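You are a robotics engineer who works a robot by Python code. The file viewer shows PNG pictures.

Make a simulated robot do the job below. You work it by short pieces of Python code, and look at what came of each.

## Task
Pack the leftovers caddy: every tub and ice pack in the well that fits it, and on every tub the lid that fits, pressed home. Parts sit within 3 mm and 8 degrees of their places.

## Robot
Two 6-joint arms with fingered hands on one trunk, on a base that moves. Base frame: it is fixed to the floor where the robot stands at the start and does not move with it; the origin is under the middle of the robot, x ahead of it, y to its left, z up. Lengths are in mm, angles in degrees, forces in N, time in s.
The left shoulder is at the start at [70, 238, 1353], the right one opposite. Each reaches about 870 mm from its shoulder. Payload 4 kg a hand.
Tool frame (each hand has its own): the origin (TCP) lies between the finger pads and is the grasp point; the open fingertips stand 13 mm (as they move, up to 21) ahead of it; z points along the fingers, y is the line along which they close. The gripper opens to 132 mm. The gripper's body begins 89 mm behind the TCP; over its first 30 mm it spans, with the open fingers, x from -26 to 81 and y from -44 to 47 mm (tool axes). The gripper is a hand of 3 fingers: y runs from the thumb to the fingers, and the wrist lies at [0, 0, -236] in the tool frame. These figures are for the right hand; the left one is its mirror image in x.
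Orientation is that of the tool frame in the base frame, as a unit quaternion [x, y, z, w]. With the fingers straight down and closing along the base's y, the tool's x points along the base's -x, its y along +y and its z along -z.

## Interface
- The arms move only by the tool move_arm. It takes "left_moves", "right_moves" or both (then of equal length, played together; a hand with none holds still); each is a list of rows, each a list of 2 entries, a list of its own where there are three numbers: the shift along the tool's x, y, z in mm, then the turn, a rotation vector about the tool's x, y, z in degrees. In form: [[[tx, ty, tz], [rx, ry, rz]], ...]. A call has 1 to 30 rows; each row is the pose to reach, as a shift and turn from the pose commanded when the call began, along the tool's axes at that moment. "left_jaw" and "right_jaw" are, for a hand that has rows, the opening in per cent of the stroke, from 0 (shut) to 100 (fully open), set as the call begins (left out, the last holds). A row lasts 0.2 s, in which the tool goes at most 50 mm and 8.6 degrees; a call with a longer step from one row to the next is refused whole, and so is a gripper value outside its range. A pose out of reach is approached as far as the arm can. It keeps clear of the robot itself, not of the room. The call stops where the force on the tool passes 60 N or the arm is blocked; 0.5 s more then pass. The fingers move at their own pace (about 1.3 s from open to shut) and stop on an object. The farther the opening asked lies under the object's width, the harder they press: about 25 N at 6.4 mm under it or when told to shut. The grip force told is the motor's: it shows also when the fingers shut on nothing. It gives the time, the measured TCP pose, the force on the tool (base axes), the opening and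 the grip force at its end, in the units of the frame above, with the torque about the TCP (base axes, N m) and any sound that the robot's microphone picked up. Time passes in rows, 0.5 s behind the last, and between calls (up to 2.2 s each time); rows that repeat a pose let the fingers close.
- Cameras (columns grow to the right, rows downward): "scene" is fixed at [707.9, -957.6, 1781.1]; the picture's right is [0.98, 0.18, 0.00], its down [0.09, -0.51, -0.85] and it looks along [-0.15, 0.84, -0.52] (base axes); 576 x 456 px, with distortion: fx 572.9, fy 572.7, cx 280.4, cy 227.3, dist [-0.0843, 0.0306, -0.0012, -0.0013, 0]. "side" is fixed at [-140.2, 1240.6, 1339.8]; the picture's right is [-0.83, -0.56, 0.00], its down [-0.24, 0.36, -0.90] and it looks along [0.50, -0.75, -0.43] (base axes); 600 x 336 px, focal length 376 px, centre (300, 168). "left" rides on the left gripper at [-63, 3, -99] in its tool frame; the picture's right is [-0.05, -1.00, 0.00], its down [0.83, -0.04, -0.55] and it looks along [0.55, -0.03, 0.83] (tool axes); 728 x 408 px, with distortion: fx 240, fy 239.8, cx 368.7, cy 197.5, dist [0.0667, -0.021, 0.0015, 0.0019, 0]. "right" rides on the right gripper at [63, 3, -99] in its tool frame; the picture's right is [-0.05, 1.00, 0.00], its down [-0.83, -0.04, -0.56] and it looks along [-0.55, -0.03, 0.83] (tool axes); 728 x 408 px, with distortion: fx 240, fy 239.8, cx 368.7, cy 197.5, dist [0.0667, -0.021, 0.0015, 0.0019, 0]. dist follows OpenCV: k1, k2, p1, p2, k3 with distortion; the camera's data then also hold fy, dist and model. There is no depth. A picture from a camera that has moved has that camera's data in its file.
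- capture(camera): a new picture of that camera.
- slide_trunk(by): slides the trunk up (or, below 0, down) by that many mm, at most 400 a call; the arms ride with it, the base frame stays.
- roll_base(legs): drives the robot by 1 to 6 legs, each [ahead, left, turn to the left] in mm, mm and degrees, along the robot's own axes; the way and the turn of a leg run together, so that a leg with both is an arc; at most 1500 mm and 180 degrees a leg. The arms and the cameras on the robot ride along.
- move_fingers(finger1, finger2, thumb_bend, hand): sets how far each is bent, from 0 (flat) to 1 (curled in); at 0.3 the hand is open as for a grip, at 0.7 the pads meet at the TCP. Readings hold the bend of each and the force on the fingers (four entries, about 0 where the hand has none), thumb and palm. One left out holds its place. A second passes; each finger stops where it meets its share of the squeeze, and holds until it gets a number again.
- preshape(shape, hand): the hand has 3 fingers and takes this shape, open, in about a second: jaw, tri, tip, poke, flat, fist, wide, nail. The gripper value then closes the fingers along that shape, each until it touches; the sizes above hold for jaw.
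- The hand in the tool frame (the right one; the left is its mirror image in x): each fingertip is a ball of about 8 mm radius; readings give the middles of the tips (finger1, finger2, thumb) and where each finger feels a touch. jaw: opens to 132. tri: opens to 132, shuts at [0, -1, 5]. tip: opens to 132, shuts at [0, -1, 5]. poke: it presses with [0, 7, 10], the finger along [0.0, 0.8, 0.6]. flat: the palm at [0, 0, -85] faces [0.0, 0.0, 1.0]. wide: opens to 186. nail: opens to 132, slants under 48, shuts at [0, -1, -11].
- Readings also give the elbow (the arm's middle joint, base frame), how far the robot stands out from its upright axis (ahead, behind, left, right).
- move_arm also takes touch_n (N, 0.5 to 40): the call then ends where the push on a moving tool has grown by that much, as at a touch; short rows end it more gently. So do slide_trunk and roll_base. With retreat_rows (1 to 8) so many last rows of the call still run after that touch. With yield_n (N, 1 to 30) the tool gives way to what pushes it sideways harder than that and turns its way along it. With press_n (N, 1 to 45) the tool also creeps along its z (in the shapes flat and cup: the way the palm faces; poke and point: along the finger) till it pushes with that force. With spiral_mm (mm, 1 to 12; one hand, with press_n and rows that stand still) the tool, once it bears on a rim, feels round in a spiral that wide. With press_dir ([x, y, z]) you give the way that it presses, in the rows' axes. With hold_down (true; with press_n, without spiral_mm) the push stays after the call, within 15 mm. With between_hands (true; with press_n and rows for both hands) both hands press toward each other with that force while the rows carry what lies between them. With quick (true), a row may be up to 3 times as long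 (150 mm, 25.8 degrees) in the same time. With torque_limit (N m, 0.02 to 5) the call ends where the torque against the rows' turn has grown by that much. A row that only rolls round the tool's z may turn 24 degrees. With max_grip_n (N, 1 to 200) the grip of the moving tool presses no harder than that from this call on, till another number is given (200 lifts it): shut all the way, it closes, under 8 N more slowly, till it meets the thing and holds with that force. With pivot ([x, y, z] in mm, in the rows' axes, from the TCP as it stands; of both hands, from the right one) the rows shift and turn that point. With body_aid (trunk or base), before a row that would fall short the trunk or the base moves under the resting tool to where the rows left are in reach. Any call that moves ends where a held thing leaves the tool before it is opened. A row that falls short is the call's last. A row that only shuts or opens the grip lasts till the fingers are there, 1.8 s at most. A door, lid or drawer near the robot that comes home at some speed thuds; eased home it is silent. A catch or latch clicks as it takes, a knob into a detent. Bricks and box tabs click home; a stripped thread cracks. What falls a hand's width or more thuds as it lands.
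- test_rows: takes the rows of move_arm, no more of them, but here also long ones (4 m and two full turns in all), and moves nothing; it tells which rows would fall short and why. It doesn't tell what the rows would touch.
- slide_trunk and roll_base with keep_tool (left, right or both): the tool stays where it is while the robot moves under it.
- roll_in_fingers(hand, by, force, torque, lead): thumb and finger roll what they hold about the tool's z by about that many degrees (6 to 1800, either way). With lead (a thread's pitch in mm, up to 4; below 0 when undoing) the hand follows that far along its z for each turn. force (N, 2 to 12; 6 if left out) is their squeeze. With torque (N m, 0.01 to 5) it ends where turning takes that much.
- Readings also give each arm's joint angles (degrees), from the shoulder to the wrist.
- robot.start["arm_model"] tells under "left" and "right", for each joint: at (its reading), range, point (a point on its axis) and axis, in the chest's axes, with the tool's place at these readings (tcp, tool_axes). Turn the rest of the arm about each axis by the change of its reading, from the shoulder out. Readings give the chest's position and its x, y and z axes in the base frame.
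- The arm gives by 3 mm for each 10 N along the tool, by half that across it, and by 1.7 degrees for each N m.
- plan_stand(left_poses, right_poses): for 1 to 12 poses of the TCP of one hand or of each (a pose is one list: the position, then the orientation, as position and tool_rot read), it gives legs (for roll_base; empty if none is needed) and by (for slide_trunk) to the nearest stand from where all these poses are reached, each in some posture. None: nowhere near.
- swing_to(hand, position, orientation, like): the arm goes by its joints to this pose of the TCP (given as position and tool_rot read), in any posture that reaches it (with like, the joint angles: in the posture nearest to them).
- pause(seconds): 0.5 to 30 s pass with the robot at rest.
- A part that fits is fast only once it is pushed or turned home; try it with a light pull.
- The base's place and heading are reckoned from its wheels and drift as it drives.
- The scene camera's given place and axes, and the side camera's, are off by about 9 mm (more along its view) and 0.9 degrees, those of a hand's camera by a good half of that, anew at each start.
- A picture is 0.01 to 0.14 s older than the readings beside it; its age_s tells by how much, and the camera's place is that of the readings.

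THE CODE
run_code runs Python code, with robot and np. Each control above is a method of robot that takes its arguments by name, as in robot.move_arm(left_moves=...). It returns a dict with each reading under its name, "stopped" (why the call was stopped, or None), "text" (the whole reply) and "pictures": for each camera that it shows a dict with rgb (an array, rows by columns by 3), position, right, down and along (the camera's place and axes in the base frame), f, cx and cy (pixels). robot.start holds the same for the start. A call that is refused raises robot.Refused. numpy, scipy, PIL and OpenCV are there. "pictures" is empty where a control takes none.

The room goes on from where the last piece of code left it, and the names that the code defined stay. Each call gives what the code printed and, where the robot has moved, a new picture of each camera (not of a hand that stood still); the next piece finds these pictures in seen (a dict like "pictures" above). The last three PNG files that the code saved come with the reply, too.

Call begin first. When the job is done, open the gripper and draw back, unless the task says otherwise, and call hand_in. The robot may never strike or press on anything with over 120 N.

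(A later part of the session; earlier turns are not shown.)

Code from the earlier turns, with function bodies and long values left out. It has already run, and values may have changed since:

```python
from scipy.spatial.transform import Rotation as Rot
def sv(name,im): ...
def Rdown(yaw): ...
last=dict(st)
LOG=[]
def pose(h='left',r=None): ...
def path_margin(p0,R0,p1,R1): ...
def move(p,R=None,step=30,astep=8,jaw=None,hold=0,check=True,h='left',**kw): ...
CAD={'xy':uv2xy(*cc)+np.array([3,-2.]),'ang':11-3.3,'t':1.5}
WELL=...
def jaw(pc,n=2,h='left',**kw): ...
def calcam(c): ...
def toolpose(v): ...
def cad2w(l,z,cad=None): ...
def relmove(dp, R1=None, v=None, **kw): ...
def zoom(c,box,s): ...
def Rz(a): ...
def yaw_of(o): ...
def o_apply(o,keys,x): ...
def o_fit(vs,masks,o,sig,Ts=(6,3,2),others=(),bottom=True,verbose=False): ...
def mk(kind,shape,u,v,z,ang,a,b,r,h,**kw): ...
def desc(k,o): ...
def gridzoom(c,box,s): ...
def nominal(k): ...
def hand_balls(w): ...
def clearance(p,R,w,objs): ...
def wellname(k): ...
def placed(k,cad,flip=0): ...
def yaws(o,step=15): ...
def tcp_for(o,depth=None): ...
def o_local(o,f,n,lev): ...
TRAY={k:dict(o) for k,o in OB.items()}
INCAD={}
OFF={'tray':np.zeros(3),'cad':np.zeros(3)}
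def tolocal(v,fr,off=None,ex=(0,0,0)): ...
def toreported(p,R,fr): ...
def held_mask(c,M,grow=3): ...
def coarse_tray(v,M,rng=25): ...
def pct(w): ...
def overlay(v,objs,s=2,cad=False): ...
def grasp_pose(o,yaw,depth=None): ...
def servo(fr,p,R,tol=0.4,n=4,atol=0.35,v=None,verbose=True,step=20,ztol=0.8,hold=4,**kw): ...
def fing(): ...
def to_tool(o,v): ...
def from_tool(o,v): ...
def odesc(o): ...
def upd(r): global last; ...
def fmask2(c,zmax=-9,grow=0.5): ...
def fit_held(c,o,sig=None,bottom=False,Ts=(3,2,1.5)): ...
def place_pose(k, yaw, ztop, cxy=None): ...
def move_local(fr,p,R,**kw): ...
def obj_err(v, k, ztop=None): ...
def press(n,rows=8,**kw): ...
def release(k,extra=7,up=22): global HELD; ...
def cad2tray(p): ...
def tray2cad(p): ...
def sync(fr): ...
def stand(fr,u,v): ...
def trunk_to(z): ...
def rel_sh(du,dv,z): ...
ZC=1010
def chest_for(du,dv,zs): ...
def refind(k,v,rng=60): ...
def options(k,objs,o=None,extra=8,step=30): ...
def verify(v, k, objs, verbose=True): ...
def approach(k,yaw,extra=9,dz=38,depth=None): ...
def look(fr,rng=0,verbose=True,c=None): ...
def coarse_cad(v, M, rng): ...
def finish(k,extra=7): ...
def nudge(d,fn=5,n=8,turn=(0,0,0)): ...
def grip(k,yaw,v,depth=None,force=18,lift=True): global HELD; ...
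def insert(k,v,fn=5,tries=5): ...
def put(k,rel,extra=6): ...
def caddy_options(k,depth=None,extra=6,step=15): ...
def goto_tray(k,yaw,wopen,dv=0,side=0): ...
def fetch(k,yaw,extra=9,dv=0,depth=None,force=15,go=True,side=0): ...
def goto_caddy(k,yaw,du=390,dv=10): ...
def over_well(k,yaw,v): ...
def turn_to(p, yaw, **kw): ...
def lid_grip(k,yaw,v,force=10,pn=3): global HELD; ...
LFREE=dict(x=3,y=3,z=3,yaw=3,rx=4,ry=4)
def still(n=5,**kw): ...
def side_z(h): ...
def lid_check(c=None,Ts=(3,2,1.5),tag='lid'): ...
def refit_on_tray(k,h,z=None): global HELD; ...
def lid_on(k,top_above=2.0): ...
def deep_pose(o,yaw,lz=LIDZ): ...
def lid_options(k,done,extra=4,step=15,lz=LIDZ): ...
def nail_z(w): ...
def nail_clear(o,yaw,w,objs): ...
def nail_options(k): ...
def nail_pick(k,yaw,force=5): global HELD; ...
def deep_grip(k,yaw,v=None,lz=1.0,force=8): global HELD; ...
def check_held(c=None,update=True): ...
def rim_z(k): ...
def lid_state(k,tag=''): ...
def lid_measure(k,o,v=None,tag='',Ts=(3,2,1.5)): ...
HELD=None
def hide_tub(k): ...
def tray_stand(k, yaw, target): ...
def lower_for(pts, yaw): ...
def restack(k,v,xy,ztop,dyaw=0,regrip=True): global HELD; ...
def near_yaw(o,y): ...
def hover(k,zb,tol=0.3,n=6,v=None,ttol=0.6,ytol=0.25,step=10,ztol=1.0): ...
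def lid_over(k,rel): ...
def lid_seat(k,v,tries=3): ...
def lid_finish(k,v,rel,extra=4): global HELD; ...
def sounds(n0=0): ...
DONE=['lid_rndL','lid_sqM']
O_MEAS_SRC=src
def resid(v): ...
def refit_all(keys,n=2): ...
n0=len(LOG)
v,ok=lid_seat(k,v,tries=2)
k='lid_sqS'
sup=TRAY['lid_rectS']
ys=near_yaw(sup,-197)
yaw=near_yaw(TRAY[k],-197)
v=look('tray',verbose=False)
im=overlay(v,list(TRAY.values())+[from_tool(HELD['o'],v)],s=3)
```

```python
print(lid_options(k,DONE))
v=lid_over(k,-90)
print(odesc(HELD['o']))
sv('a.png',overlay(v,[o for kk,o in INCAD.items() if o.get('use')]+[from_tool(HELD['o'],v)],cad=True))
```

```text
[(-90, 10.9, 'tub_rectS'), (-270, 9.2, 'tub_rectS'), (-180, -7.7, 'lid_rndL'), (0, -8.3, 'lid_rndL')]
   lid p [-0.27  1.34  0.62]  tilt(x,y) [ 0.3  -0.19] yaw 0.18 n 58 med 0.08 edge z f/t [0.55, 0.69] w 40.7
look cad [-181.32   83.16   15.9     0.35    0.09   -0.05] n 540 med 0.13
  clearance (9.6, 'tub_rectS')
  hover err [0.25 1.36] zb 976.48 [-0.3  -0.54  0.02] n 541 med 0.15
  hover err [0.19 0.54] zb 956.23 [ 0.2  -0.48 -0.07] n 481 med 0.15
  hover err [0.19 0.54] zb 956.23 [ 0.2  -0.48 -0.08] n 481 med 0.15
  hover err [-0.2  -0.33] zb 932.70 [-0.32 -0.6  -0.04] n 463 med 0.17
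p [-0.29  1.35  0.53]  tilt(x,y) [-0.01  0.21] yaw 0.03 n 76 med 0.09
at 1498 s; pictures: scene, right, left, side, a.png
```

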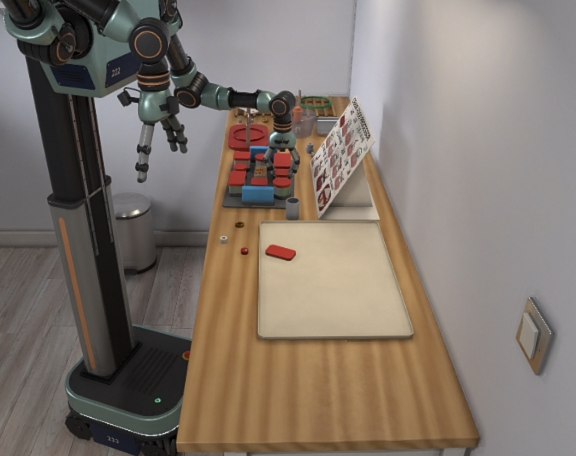

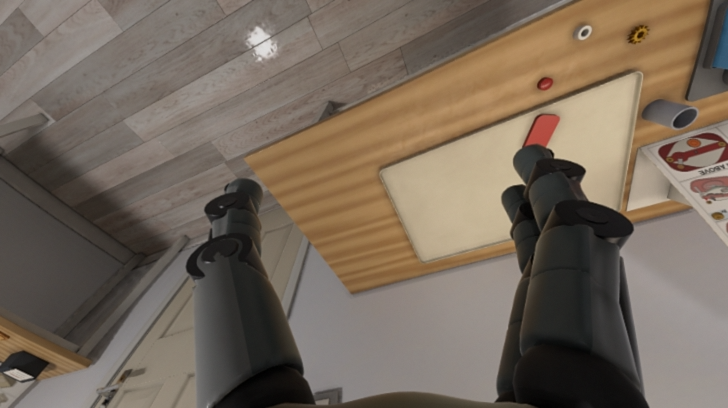

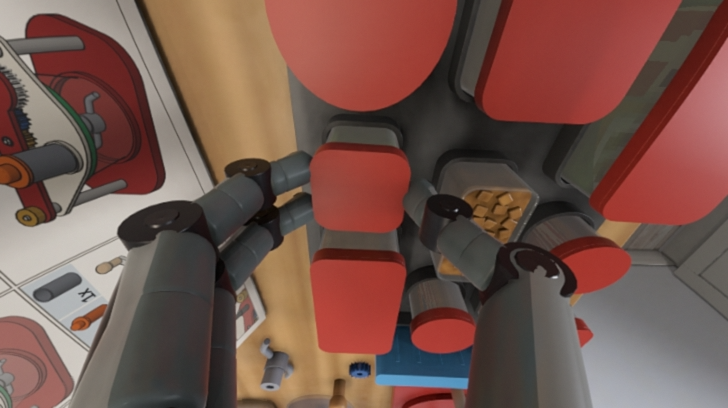

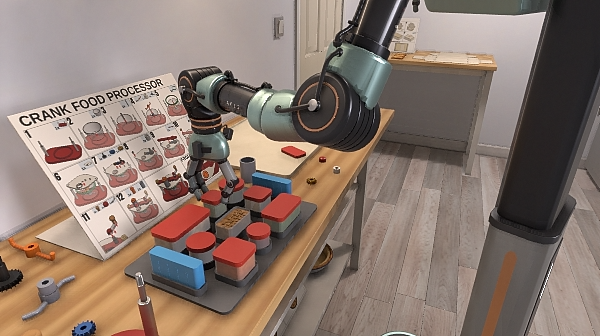

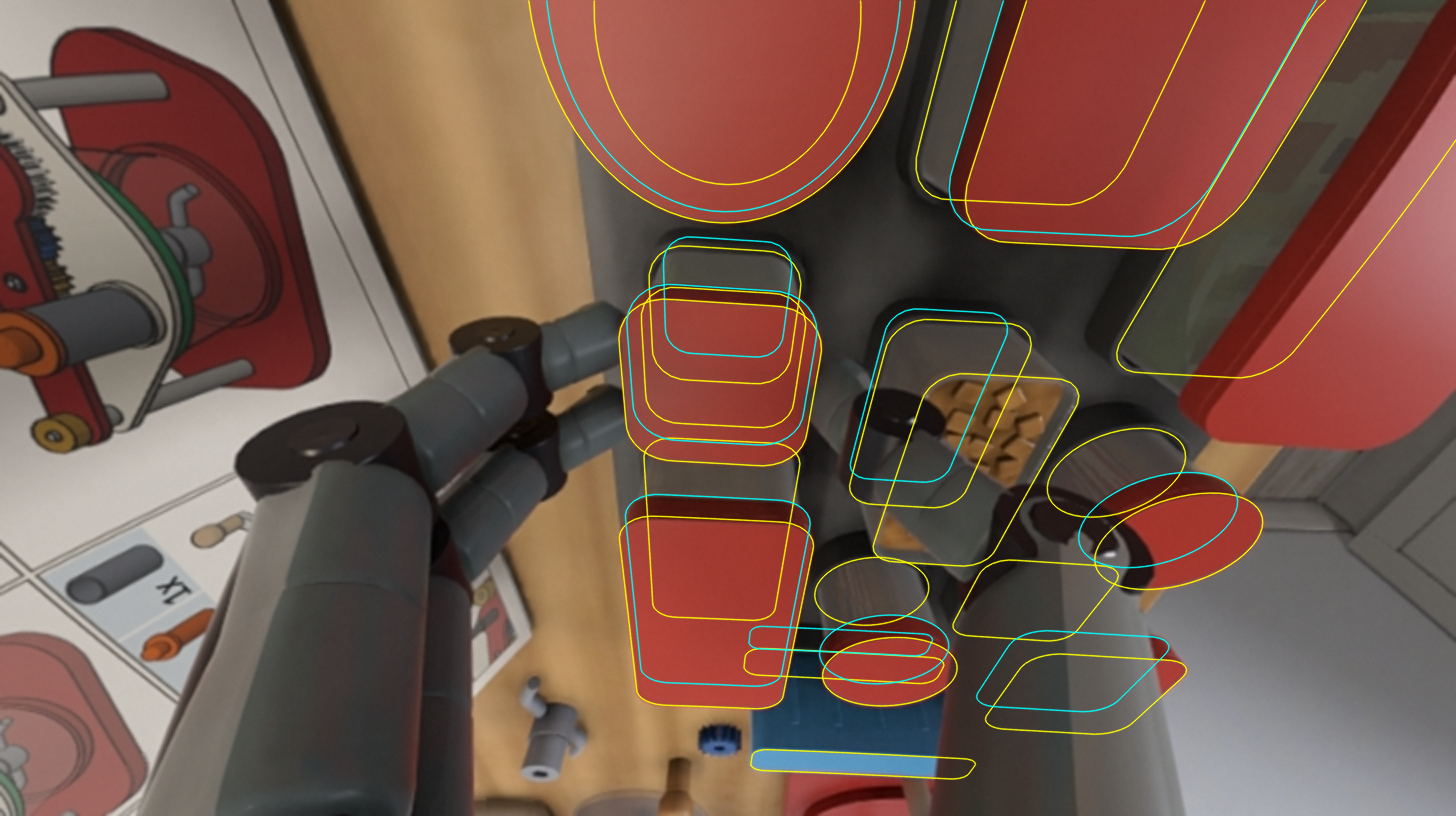

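```python
n0=len(LOG)
v,ok=lid_seat(k,v,tries=2); print(ok)
if ok:
    v=lid_finish(k,v,-90,extra=4); DONE.append(k)
    print('off well',INCAD[k]['p'][:2]-cad2w(WELL[wellname(k)]['c'],0)[:2])
sounds(n0); resid(v)
sv('a.png',overlay(v,[o for kk,o in INCAD.items() if o.get('use')]))
```

```text
3N err [-0.4  -0.13] top-rim 3.77 tilt/turn [-0.25 -0.62 -0.02] edge z [0.48, 0.29] F [0.03, -0.13, -0.2] [0.0, -1.2, 1.1] T [-0.01, -0.03, -0.05] gf 8.1 n 76
   7N err [-0.62 -0.11] top-rim 3.33 tilt/turn [ 0.12 -0.14  0.  ] edge z [-1.04, -1.11] F [-0.21, 0.27, 5.11] [-0.6, 0.0, 5.8] T [-0.03, -0.03, -0.02] gf 8.3 n 77
True
  >> heard: snap
   released off tub [0.98 1.01] top-rim 3.29 tilt [ 0.25 -0.25] n 72 med 0.07 tcp z 951.51 F [0.03, 0.06, 0.03] ff [0.0, 0.0, 0.1, 0.0, 0.0, 0.0] w 49.5
   18N at 0 off tub [1.18 0.63] top-rim 3.69 tilt [-0.44 -0.02] n 40 med 0.06 tcp z 946.04 F [-1.09, 1.75, 15.9] ff [2.7, 3.9, 0.1, 0.0, 11.4, 0.1] w 14.3
   final off tub [1.02 1.12] top-rim 3.57 tilt [ 0.19 -0.42] n 76 med 0.05 tcp z 970.43 F [-0.05, -0.15, -0.08] ff [0.0, 0.0, 0.0, 0.0, 0.0, 0.1] w 75.2
off well [0.72 0.33]
1586 None heard: snap
tub_rectS 41 med abs 0.33 mean 0.06
ice_far 85 med abs 0.17 mean -0.09
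lid_rndL 39 med abs 0.09 mean 0.07
lid_sqM 46 med abs 0.26 mean 0.24
lid_rndM 60 med abs 0.23 mean -0.12
lid_rectM 73 med abs 0.16 mean -0.07
lid_rectL 128 med abs 0.13 mean 0.14
lid_rndS 24 med abs 0.28 mean 0.33
lid_sqS 60 med abs 0.06 mean 0.00
plate 69 med abs 0.09 mean -0.02
at 1513 s; pictures: scene, left, side, a.png
```

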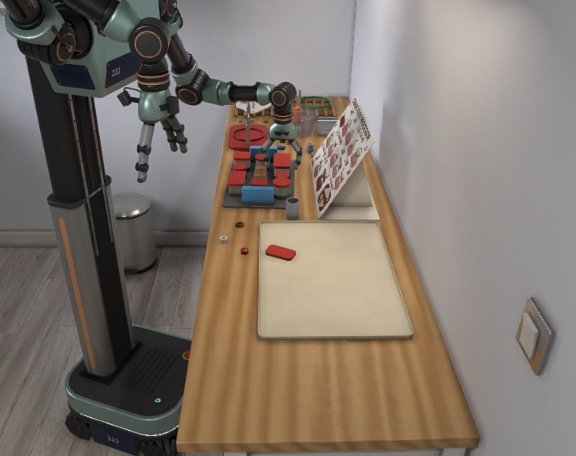

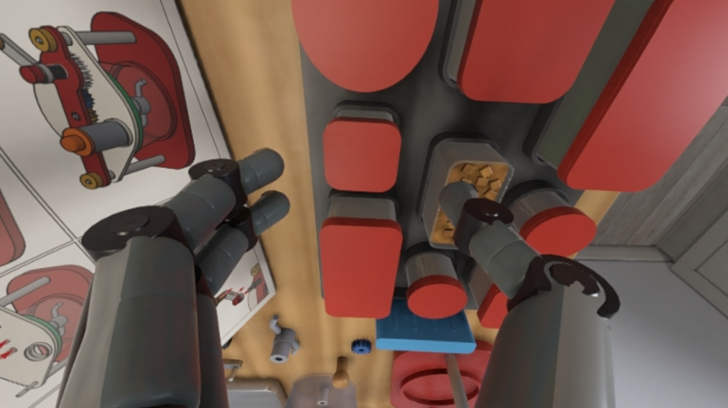

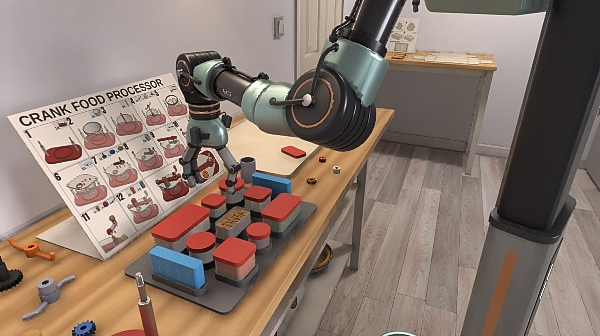

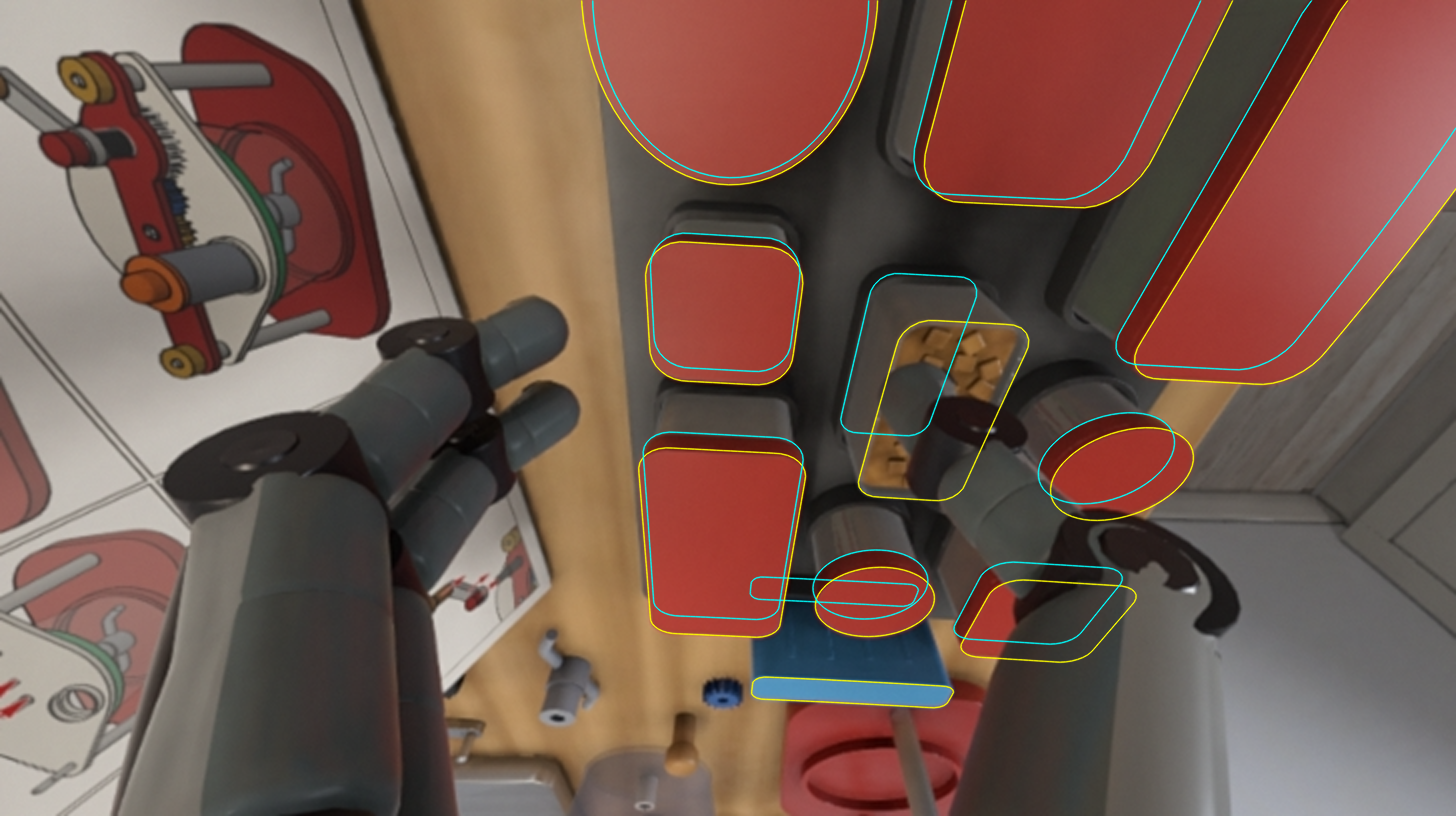

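```python
k='lid_rectS'; ice=INCAD['ice_mid']; yi=CAD['ang']-180+((yaw_of(ice)-CAD['ang']+90)%180-90); print(yi)
p=pose()[0]; move(np.r_[p[:2],ZC])
turn_to(rel_sh(360,60,ZC),yi-OFF['cad'][2],jaw=pct(70))
stand('cad',115,385)
v=look('cad',rng=18)
move_local('cad',np.r_[ice['p'][:2],985],Rdown(yi),hold=2)
v=look('cad'); resid(v)
o=o_fit([v],[fmask2(v['c'],10,1)],ice,dict(x=2,y=2,yaw=2,z=2),(4,2,1.5),[oo for kk,oo in INCAD.items() if kk!='ice_mid'],bottom=False); o.pop('ms'); desc('ice',o); desc('was',ice)
OFFCAD=OFF['cad'].copy()
sv('a.png',overlay(v,[o for kk,o in INCAD.items() if o.get('use')]))
print(last['left_joint angles'],last['chest position'])
```

```text
-171.88777389969184
look cad [-181.88   89.66   15.94   -1.09    0.05   -0.18] n 413 med 0.18
look cad [-181.32   86.84   15.99    0.42   -0.12   -0.01] n 520 med 0.15
tub_rectS 84 med abs 0.50 mean 0.04
ice_mid 86 med abs 0.10 mean 0.00
lid_rndL 40 med abs 0.06 mean -0.01
lid_sqM 57 med abs 0.24 mean 0.13
lid_rectM 58 med abs 0.16 mean 0.15
lid_rectL 80 med abs 0.19 mean 0.11
lid_rndS 18 med abs 0.28 mean 0.26
lid_sqS 7 med abs 0.60 mean -0.01
plate 97 med abs 0.19 mean -0.10
ice        uv [463.43 536.07] z 943.2 ang -2.9 size 99.2 x 22.0 r 6.5 h 55.0 z0 888.2 fd 0.0 n 85 med 0.07
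was        uv [463.55 536.04] z 943.4 ang -2.9 size 99.2 x 22.0 r 6.5 h 55.0 z0 888.4 fd 0.0 n 403 med 0.09
[-20.8, 60.6, 0.0, 99.3, 58.0, -74.1, -64.1] [-61.4, 173.4, 1481.2]
at 1521 s; pictures: scene, right, left, side, a.png
```

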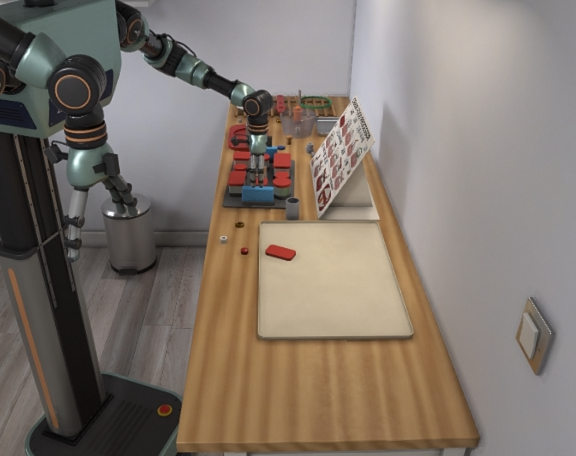

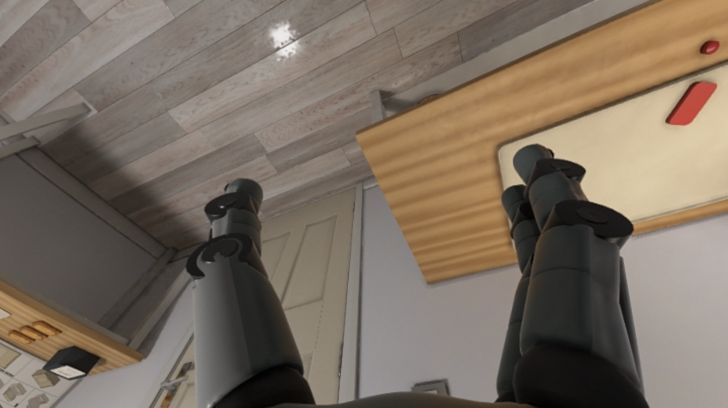

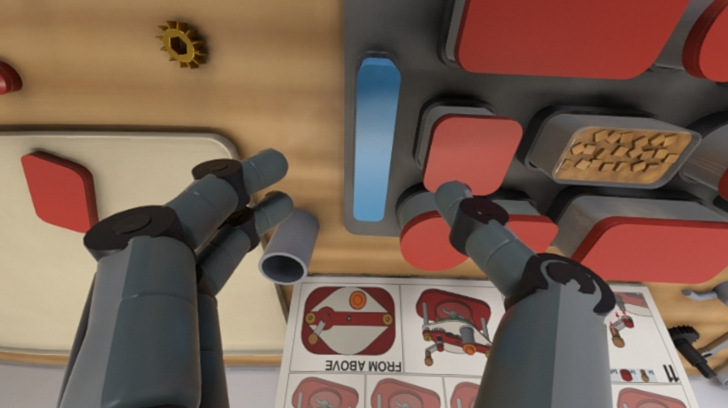

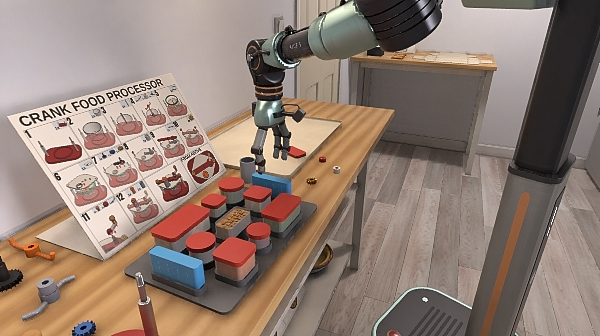

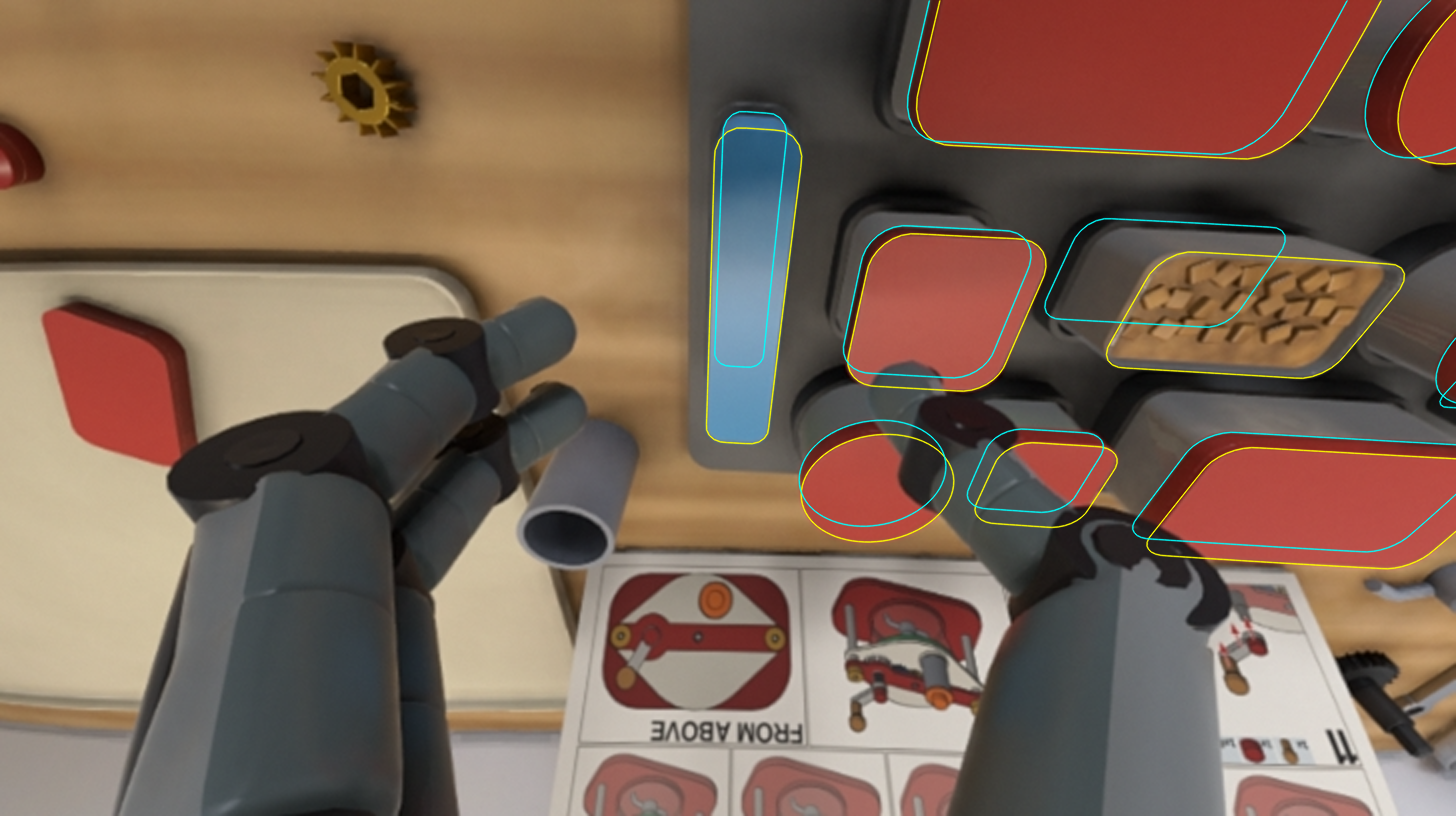

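```python
sync('cad'); yaw=near_yaw(TRAY[k],-197)
move_local('tray',np.r_[TRAY[k]['p'][:2],975],Rdown(yaw),hold=1)
v=look('tray',rng=12)
move_local('tray',np.r_[TRAY[k]['p'][:2],945],Rdown(yaw),hold=2)
v=refit_all([k],1); yaw=near_yaw(TRAY[k],-197)
OFF['cad']=OFFCAD.copy()
pa=toreported(np.r_[TRAY[k]['p'][:2],880],Rdown(yaw),'tray'); pb=toreported(np.r_[ice['p'][:2],955],Rdown(yi),'cad'); pc=toreported(np.r_[ice['p'][:2],938],Rdown(yi),'cad')
print(path_margin(*pose(),*pa)); print(path_margin(*pa,*pb)); print(path_margin(*pb,*pc))
sv('a.png',overlay(v,TRAY.values()))
```

```text
look tray [-56.63 177.1   15.59   1.13   0.    -0.  ] n 92 med 0.06
lid_rectS  uv [534.4  245.23] z 892.1 ang -26.5 size 80.9 x 45.0 r 11.0 h 8.4 z0 883.7 fd 0.0 n 93 med 0.06
look tray [-55.86 177.04  15.61  -0.58   0.     0.  ] n 93 med 0.06
(np.float64(20.951855108016687), array([ 17.73,   2.4 ,   0.  ,  65.  ,   2.34, -82.62, -96.79]))
(np.float64(26.11664138869294), array([-17.52,  53.56,   0.  ,  93.82,  52.69, -74.64, -69.36]))
(np.float64(33.767125014253104), array([-15.93,  50.11,   0.  ,  90.93,  49.94, -74.53, -71.81]))
at 1525 s; pictures: scene, left, side, a.png
```

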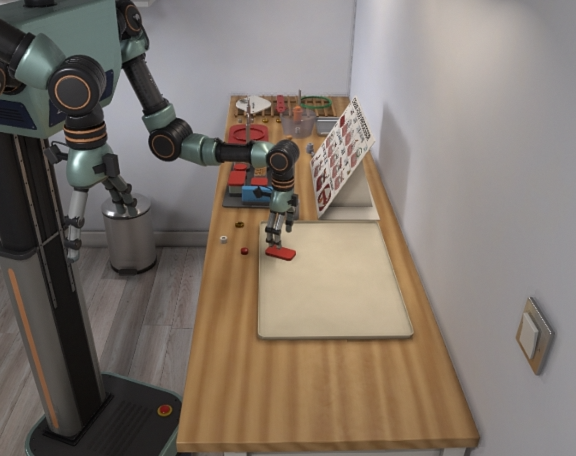

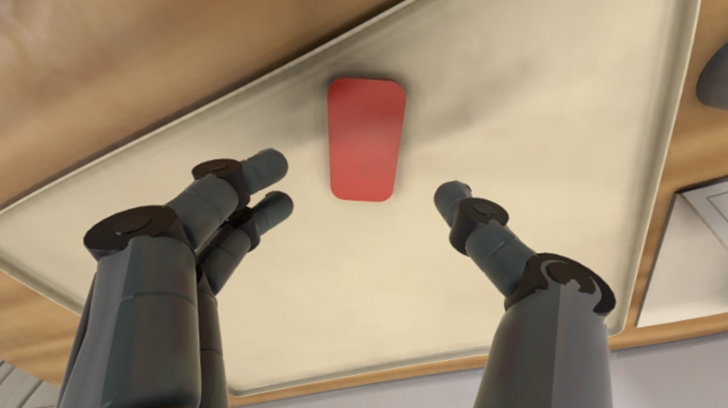

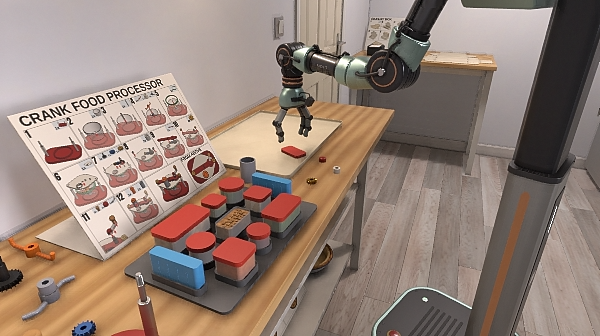

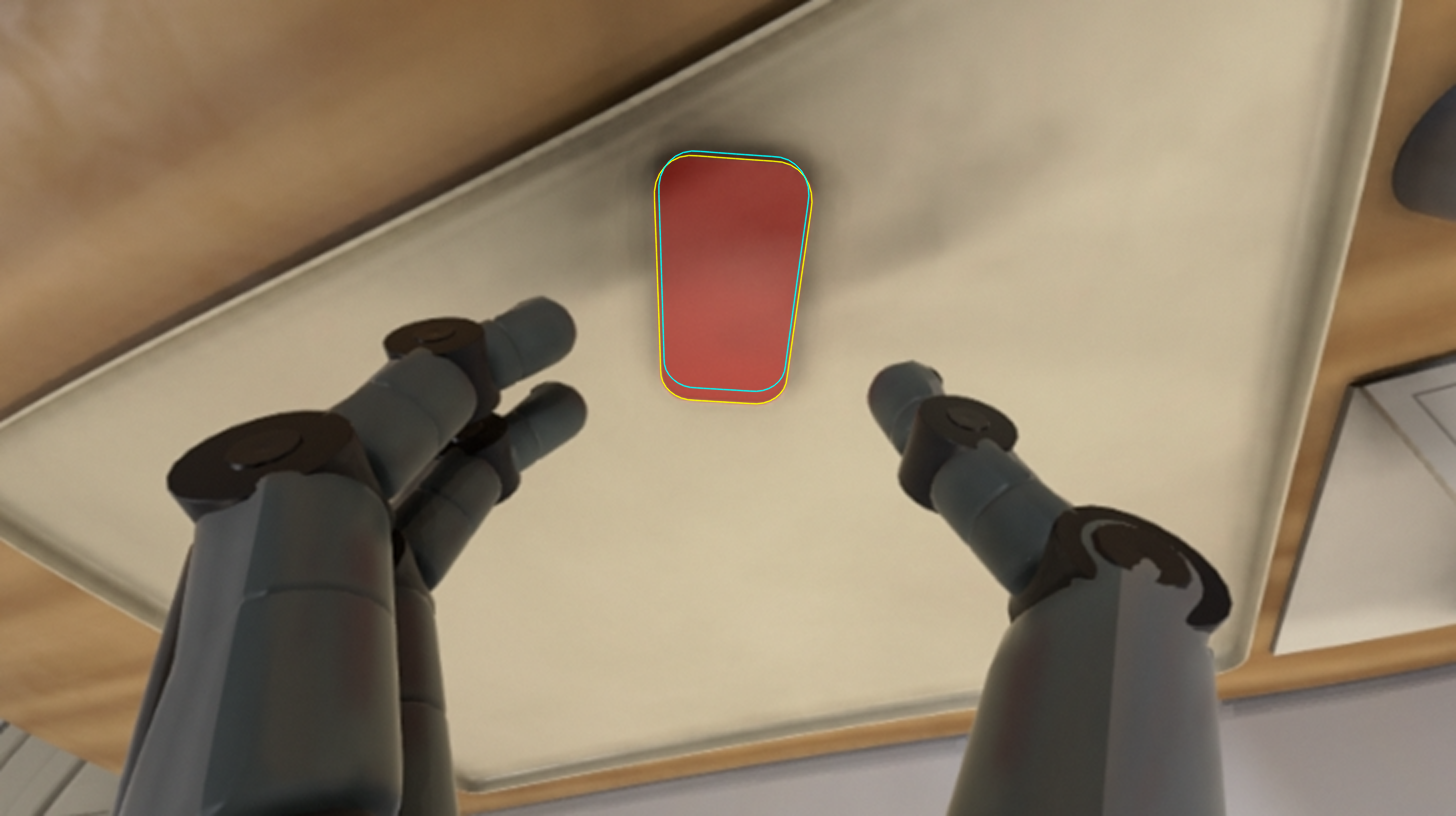

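```python
v=nail_pick(k,yaw)
c=v['c']; p0,R0=toolpose(calcam(c)); h=HELD['o']; ZI=943.3
pl,R1=toreported(np.r_[ice['p'][:2],ZI+h['h']+12],Rdown(yi),'cad'); p1=pl-R1@h['p']
rv=Rot.from_matrix(R0.T@R1).as_rotvec(degrees=True); d=p1-p0; print(d,rv)
rows=[[(R0.T@[0,0,z]).tolist(),[0,0,0]] for z in (6,13,20)]
N=14
for i in range(1,N+1):
    s=i/N; s=s-0.5*np.sin(2*np.pi*s)/(2*np.pi); zz=20+(d[2]-20)*np.sin(min(1,s/0.6)*np.pi/2)
    rows.append([(R0.T@np.r_[d[:2]*s,zz]).tolist(),(rv*s).tolist()])
r=upd(robot.move_arm(left_moves=rows+[rows[-1]]))
if last['left_finger_force']<1.5 or r['stopped']: raise Exception('lid lost')
for it in range(2):
    c=lid_check(None,(5,3,1.5)); v=look('cad',c=c,rng=6 if it==0 else 0); o=from_tool(HELD['o'],v); e=ice['p'][:2]-o['p'][:2]; gap=o['p'][2]-o['h']-ZI
    print('  over ice err',e,'gap %.1f'%gap,'yaw',yaw_of(o),yaw_of(ice))
    if v['nfit']<150 or v['med']>0.3 or np.linalg.norm(e)>15: raise Exception('poor fit')
    p0,R0=toolpose(v); dz=-max(gap-(7 if it==0 else 3),0)
    upd(robot.move_arm(left_moves=[[(R0.T@np.r_[e*(1 if it==0 else .7),dz*min(1,(i+1)/2)]).tolist(),[0,0,0]] for i in range(3 if it==0 else 2)]))
still(5,press_n=1.5)
c=lid_check(); v=look('cad',c=c); hw=from_tool(HELD['o'],v); e=ice['p'][:2]-hw['p'][:2]; print('  set down at z %.1f'%hw['p'][2],'err',e,'tilt',np.degrees(hw['R'][:2,2]))
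if np.linalg.norm(e)<4 and hw['p'][2]<ZI+11.5:
    jaw(pct(HELD['w']+6),3); relmove([0,0,38],step=10); HELD=None
    upd(robot.preshape(shape='jaw',hand='left')); jaw(pct(52),4)
    v=look('cad'); LI=dict(hw,R=Rz(yaw_of(hw)),p=np.r_[hw['p'][:2],ZI+9])
    LI=o_fit([v],[fmask2(v['c'],10,1)],LI,dict(x=4,y=4,yaw=4,z=2),(7,4,2,1.5)); LI.pop('ms'); desc(k,LI)
    sv('a.png',overlay(v,[o for kk,o in INCAD.items() if o.get('use')]+[LI]))
```

```text
servo err [ -2.35  -0.3  -45.79] [ 0.1   0.07 -0.11] n 94 med 0.06
  servo err [-0.61 -0.73 -0.06] [ 0.1   0.03 -0.15] n 89 med 0.08
  verify lid_rectS shift [0. 0.] turn -0.00 inlier frac 0.81
  servo err [ -0.61  -0.74 -13.06] [ 0.1   0.03 -0.15] n 88 med 0.07
  servo err [-1.63  0.82 -1.  ] [0.04 0.03 0.33] n 81 med 0.09
  servo err [-0.24 -0.09 -0.14] [-0.12 -0.06 -0.15] n 82 med 0.08
  verify lid_rectS shift [-0. -0.] turn 0.01 inlier frac 0.71
  w 49.8 gf 0.0 ff [1.4, 1.8, 0.0, 0.1, 0.0, 0.0] touch [[-11.1, 28.7, -1.2], [10.6, 28.0, -0.9], None] F [-1.1, -0.2, 3.9] tips [[-11.4, 31.8, -10.8], [11.6, 31.2, -10.0], [0.5, -33.8, -11.4]]
  w 42.8 gf 0.2 ff [1.5, 1.6, 0.0, 0.0, 1.7, 0.0] touch [[-11.9, 24.3, -6.8], [11.4, 24.9, -7.8], [-0.5, -22.9, -10.9]] F [0.6, -1.2, 1.1] tips [[-12.4, 29.1, -11.4], [11.8, 28.8, -12.0], [0.0, -30.8, -12.4]]
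  w 41.6 gf 5.5 ff [3.5, 3.6, 0.0, 0.1, 4.5, 0.0] touch [[-11.9, 23.4, -7.9], [10.7, 22.9, -8.0], [0.2, -22.9, -11.7]] F [0.4, -0.8, 2.7] tips [[-12.7, 27.4, -10.8], [11.8, 27.4, -10.6], [0.4, -30.4, -11.7]]
   lid p [ -0.09  -0.65 -11.66]  tilt(x,y) [0.07 0.71] yaw 0.08 n 97 med 0.08 edge z f/t [-11.38, -11.94] w 41.6
[-41.54 290.91  71.9 ] [  0.19   0.02 -23.08]
   lid p [ -0.07  -0.91 -10.75]  tilt(x,y) [-0.32 -0.28] yaw 0.08 n 72 med 0.13 edge z f/t [-10.86, -10.64] w 40.4
look cad [-181.87   86.79   15.96    1.71   -0.04   -0.04] n 293 med 0.17
  over ice err [-3.56 -1.87] gap 11.9 yaw 7.733794769974505 8.112226100308165
   lid p [ -1.84  -0.86 -10.94]  tilt(x,y) [-2.09 -0.08] yaw 0.21 n 78 med 0.14 edge z f/t [-11.04, -10.98] w 40.4
look cad [-181.19   85.32   15.95    0.74   -0.09    0.02] n 280 med 0.18
  over ice err [3.23 0.08] gap 7.0 yaw 7.463045436271888 8.112226100308165
   lid p [ -1.91  -0.93 -11.31]  tilt(x,y) [-1.71 -0.24] yaw 0.26 n 76 med 0.14 edge z f/t [-11.47, -11.28] w 40.4
look cad [-181.42   87.2    15.87    0.49   -0.12   -0.01] n 271 med 0.15
  set down at z 952.2 err [1.5  0.87] tilt [-1.89 -0.28]
look cad [-181.05   86.83   15.98   -1.62    0.11   -0.09] n 403 med 0.18
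lid_rectS  uv [462.39 535.49] z 952.5 ang -3.2 size 80.9 x 45.0 r 11.0 h 8.4 z0 944.1 fd 0.0 n 92 med 0.20
at 1551 s; pictures: scene, left, side, a.png
```

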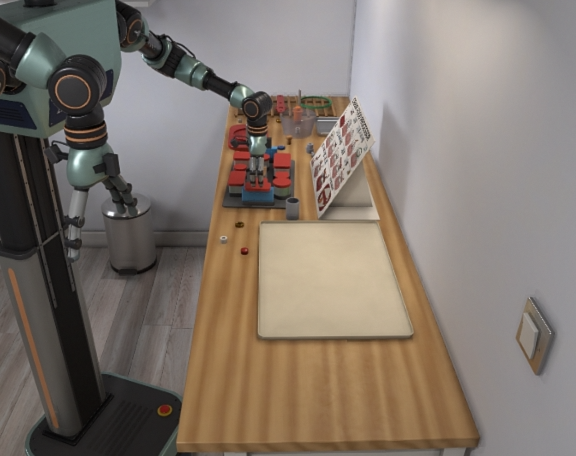

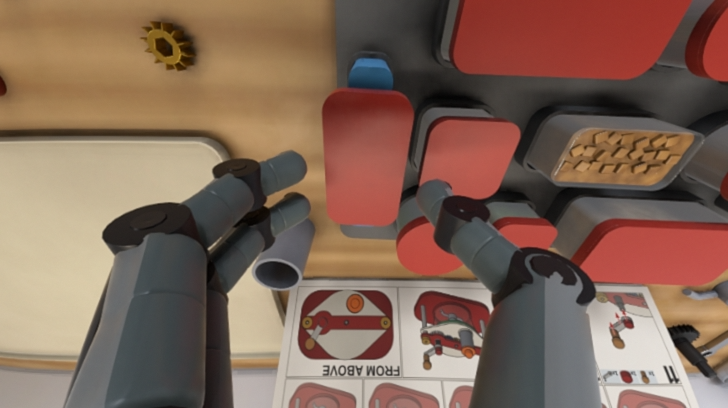

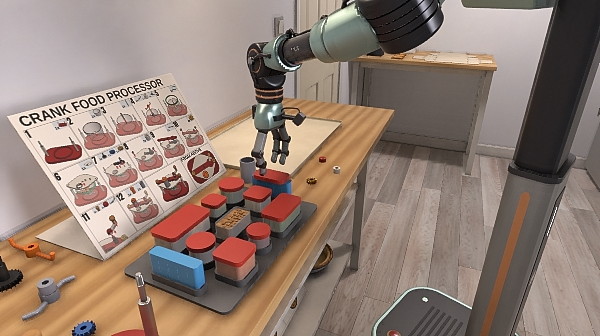

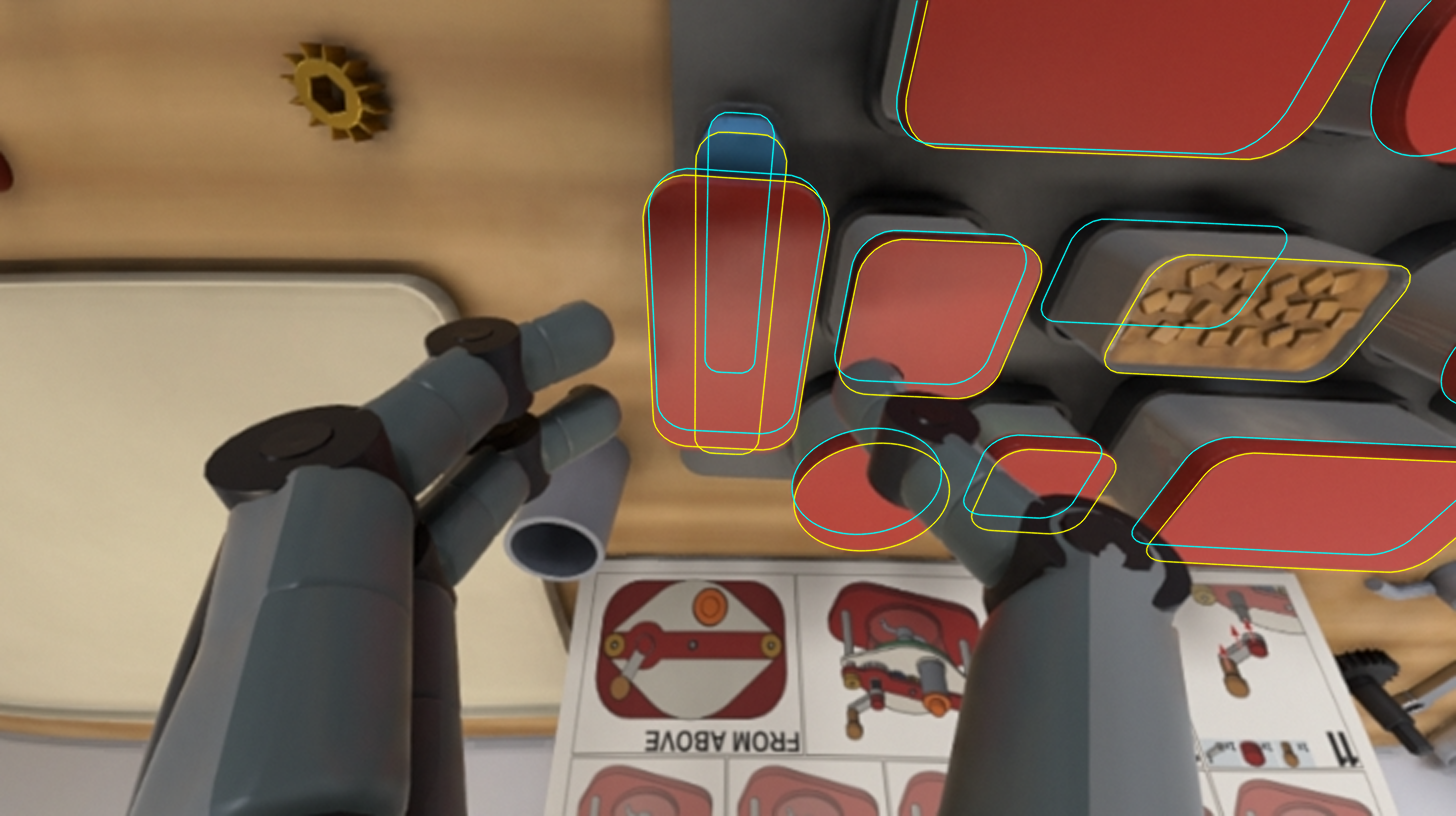

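```python
LI=dict(LI,R=Rz(yaw_of(LI))); INCAD[k]=dict(LI,use=False)
yl=near_yaw(LI,yi); pg,Rg,wg=deep_pose(LI,yl,1.2)
v=servo('cad',pg+[0,0,18],Rg,tol=0.8,atol=.5,n=2,ztol=2,hold=3,v=v,step=8)
o2=o_fit([v],[fmask2(v['c'],10,1)],LI,dict(x=2,y=2,yaw=2),(3,2,1.5)); o2.pop('ms'); desc(k,o2); LI=o2; pg,Rg,wg=deep_pose(LI,near_yaw(LI,yi),1.2)
v=servo('cad',pg,Rg,tol=0.6,atol=.8,n=3,ztol=0.7,step=4,v=v,touch_n=3)
jaw(pct(wg-12),6,max_grip_n=8); fing()
INCAD.pop(k); HELD=dict(k=k,o=to_tool(LI,v),w=wg); lid_check(None,(3,2,1.5))
relmove([0,0,12],step=3); c=lid_check()
v=look('cad',c=c); im=overlay(v,[from_tool(HELD['o'],v)],s=4); sv('a.png',im[250:1200,1100:1850]); sv('b.png',zoom(c,(290,75,450,145),8))
```

```text
servo err [-1.94  0.6  -6.75] [-0.42  0.2   0.04] n 403 med 0.18
  servo err [0.21 0.08 0.62] [ 0.19 -0.33  0.05] n 374 med 0.16
lid_rectS  uv [462.22 535.48] z 952.5 ang -3.3 size 80.9 x 45.0 r 11.0 h 8.4 z0 944.1 fd 0.0 n 93 med 0.27
  servo err [  0.05   0.04 -17.38] [ 0.19 -0.33 -0.02] n 374 med 0.16
  servo err [-0.73  0.42  0.47] [ 0.14  0.1  -0.05] n 303 med 0.16
  servo err [-0.69 -0.48 -0.56] [ 0.14  0.08 -0.07] n 312 med 0.16
  servo err [ 0.61 -0.19 -0.55] [-0.36 -0.07 -0.09] n 313 med 0.15
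  w 40.8 gf 8.2 ff [3.6, 3.6, 0.0, 0.1, 7.2, 0.0] touch [[-12.6, 23.1, 3.9], [12.4, 22.7, 4.4], [-0.8, -22.4, 2.8]] F [1.0, 0.5, 0.1] tips [[-12.1, 28.8, 6.0], [12.7, 28.7, 4.5], [-0.2, -28.9, 3.7]]
   lid p [0.54 0.2  1.22]  tilt(x,y) [-1.74  0.82] yaw 0.14 n 87 med 0.14 edge z f/t [1.56, 0.92] w 40.8
   lid p [0.64 0.17 1.43]  tilt(x,y) [-2.    0.85] yaw 0.23 n 87 med 0.18 edge z f/t [1.79, 1.12] w 40.8
look cad [-181.09   87.42   15.92   -1.19   -0.02    0.01] n 341 med 0.16
at 1560 s; pictures: scene, left, side, a.png, b.png
```

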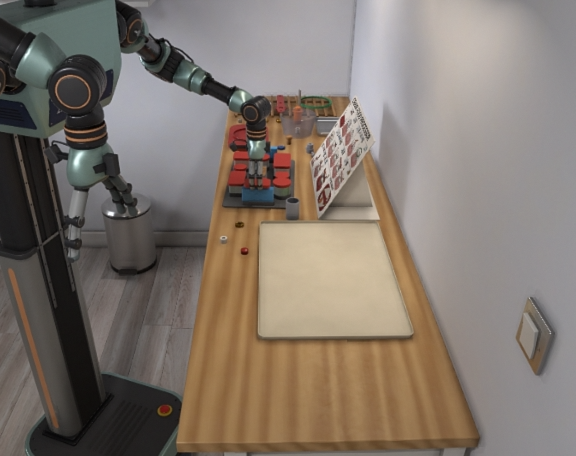

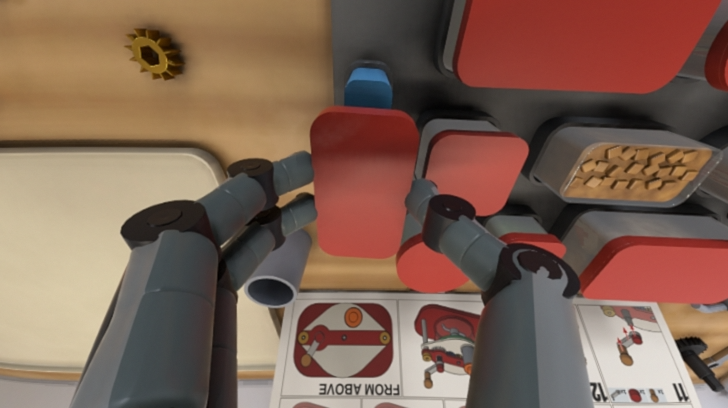

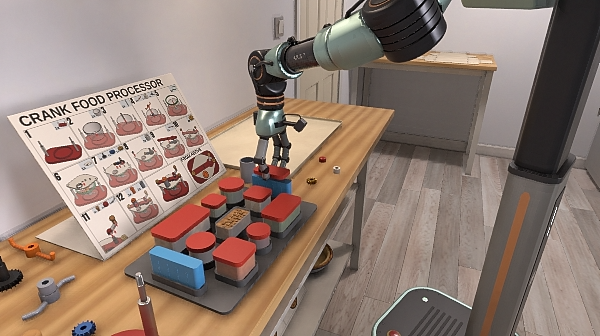

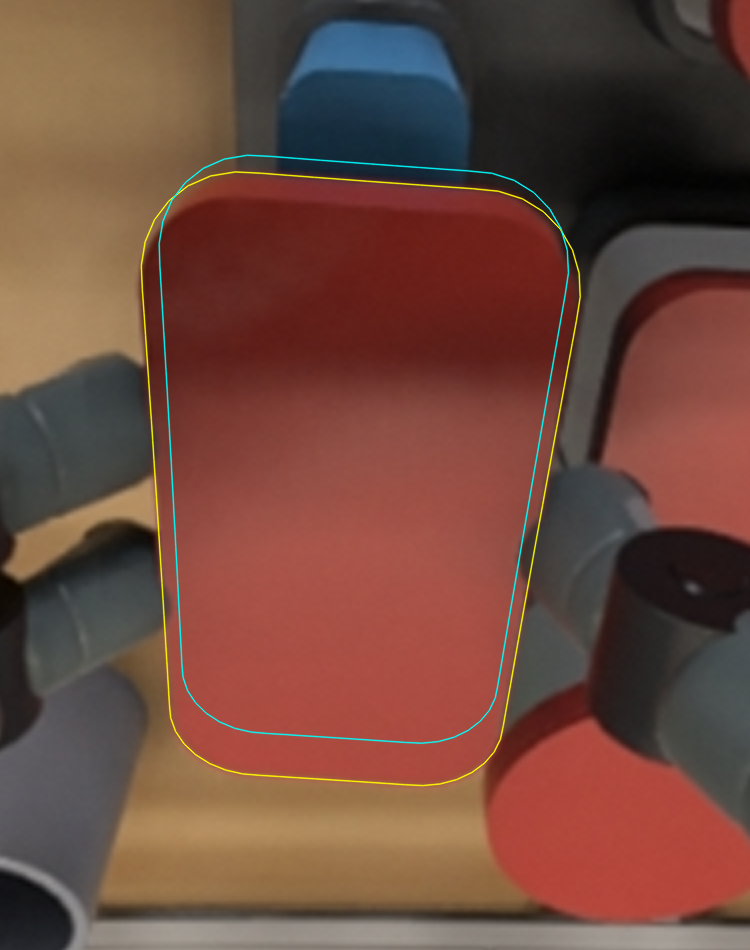

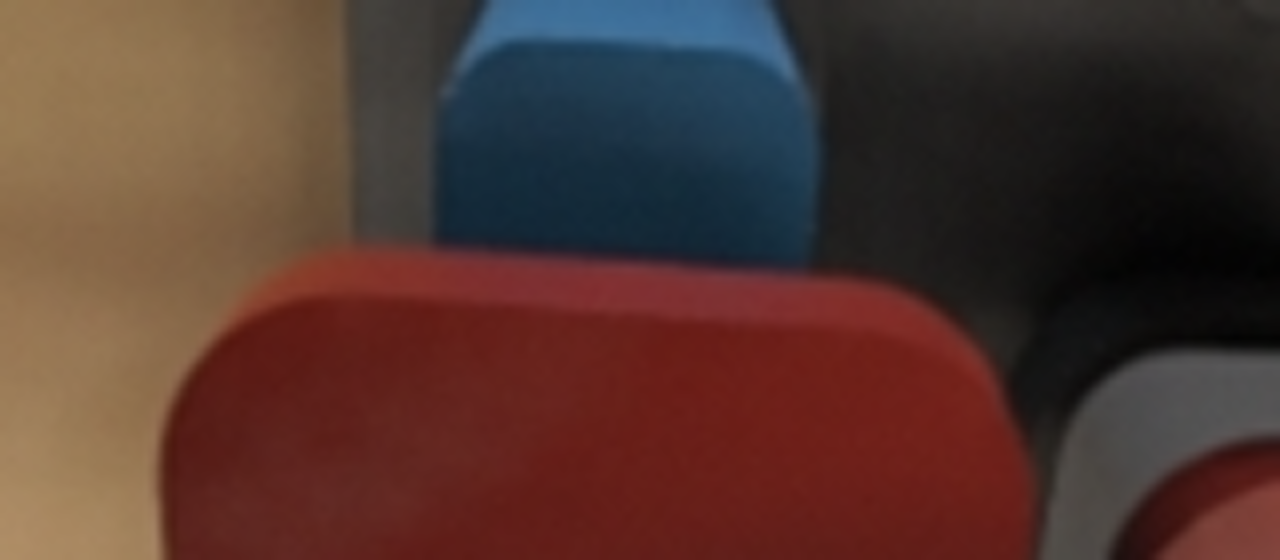

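```python
old="s=np.where(tn,np.abs(gr[...,0])-2.5*np.maximum(0,gr[...,1]-0.45*np.maximum(gr[...,0],0)),np.where((lev==0)[:,None],gr[...,1]*1.0,-ch))"
new="gn=np.gradient((pr[...,0]-pr[...,1])/(pr[...,0]+pr[...,1]+10),axis=1)/.25*300; s=np.where(tn,np.abs(gr[...,0])-np.maximum(0,-gn-6)*1.2,np.where((lev==0)[:,None],np.maximum(gr[...,1],np.minimum(-gn*0.3,-ch*0.5)),-ch))"
assert old in O_MEAS_SRC; exec(O_MEAS_SRC.replace(old,new))
for dx in (0,1.5,3):
    h0=dict(HELD['o']); h0['p']=h0['p']+[dx,0,0]; z=h0['R'][:,2]; h0['R']=Rot.from_rotvec(np.cross(z,[0,0.012,np.sign(z[2])])).as_matrix()@h0['R']
    h=fit_held(c,h0,LFREE,bottom=True,Ts=(4,2,1.5)); print(dx,odesc(h))
HELD['o']=h
im=overlay(v,[from_tool(HELD['o'],v)],s=4); sv('a.png',im[250:1200,1100:1850])
```

```text
0 p [2.29 0.2  1.38]  tilt(x,y) [0.13 0.71] yaw 0.10 n 105 med 0.11
1.5 p [2.3  0.21 1.42]  tilt(x,y) [0.1  0.76] yaw 0.11 n 104 med 0.12
3 p [2.31 0.21 1.42]  tilt(x,y) [0.1  0.75] yaw 0.11 n 105 med 0.12
at 1560 s; pictures: a.png
```

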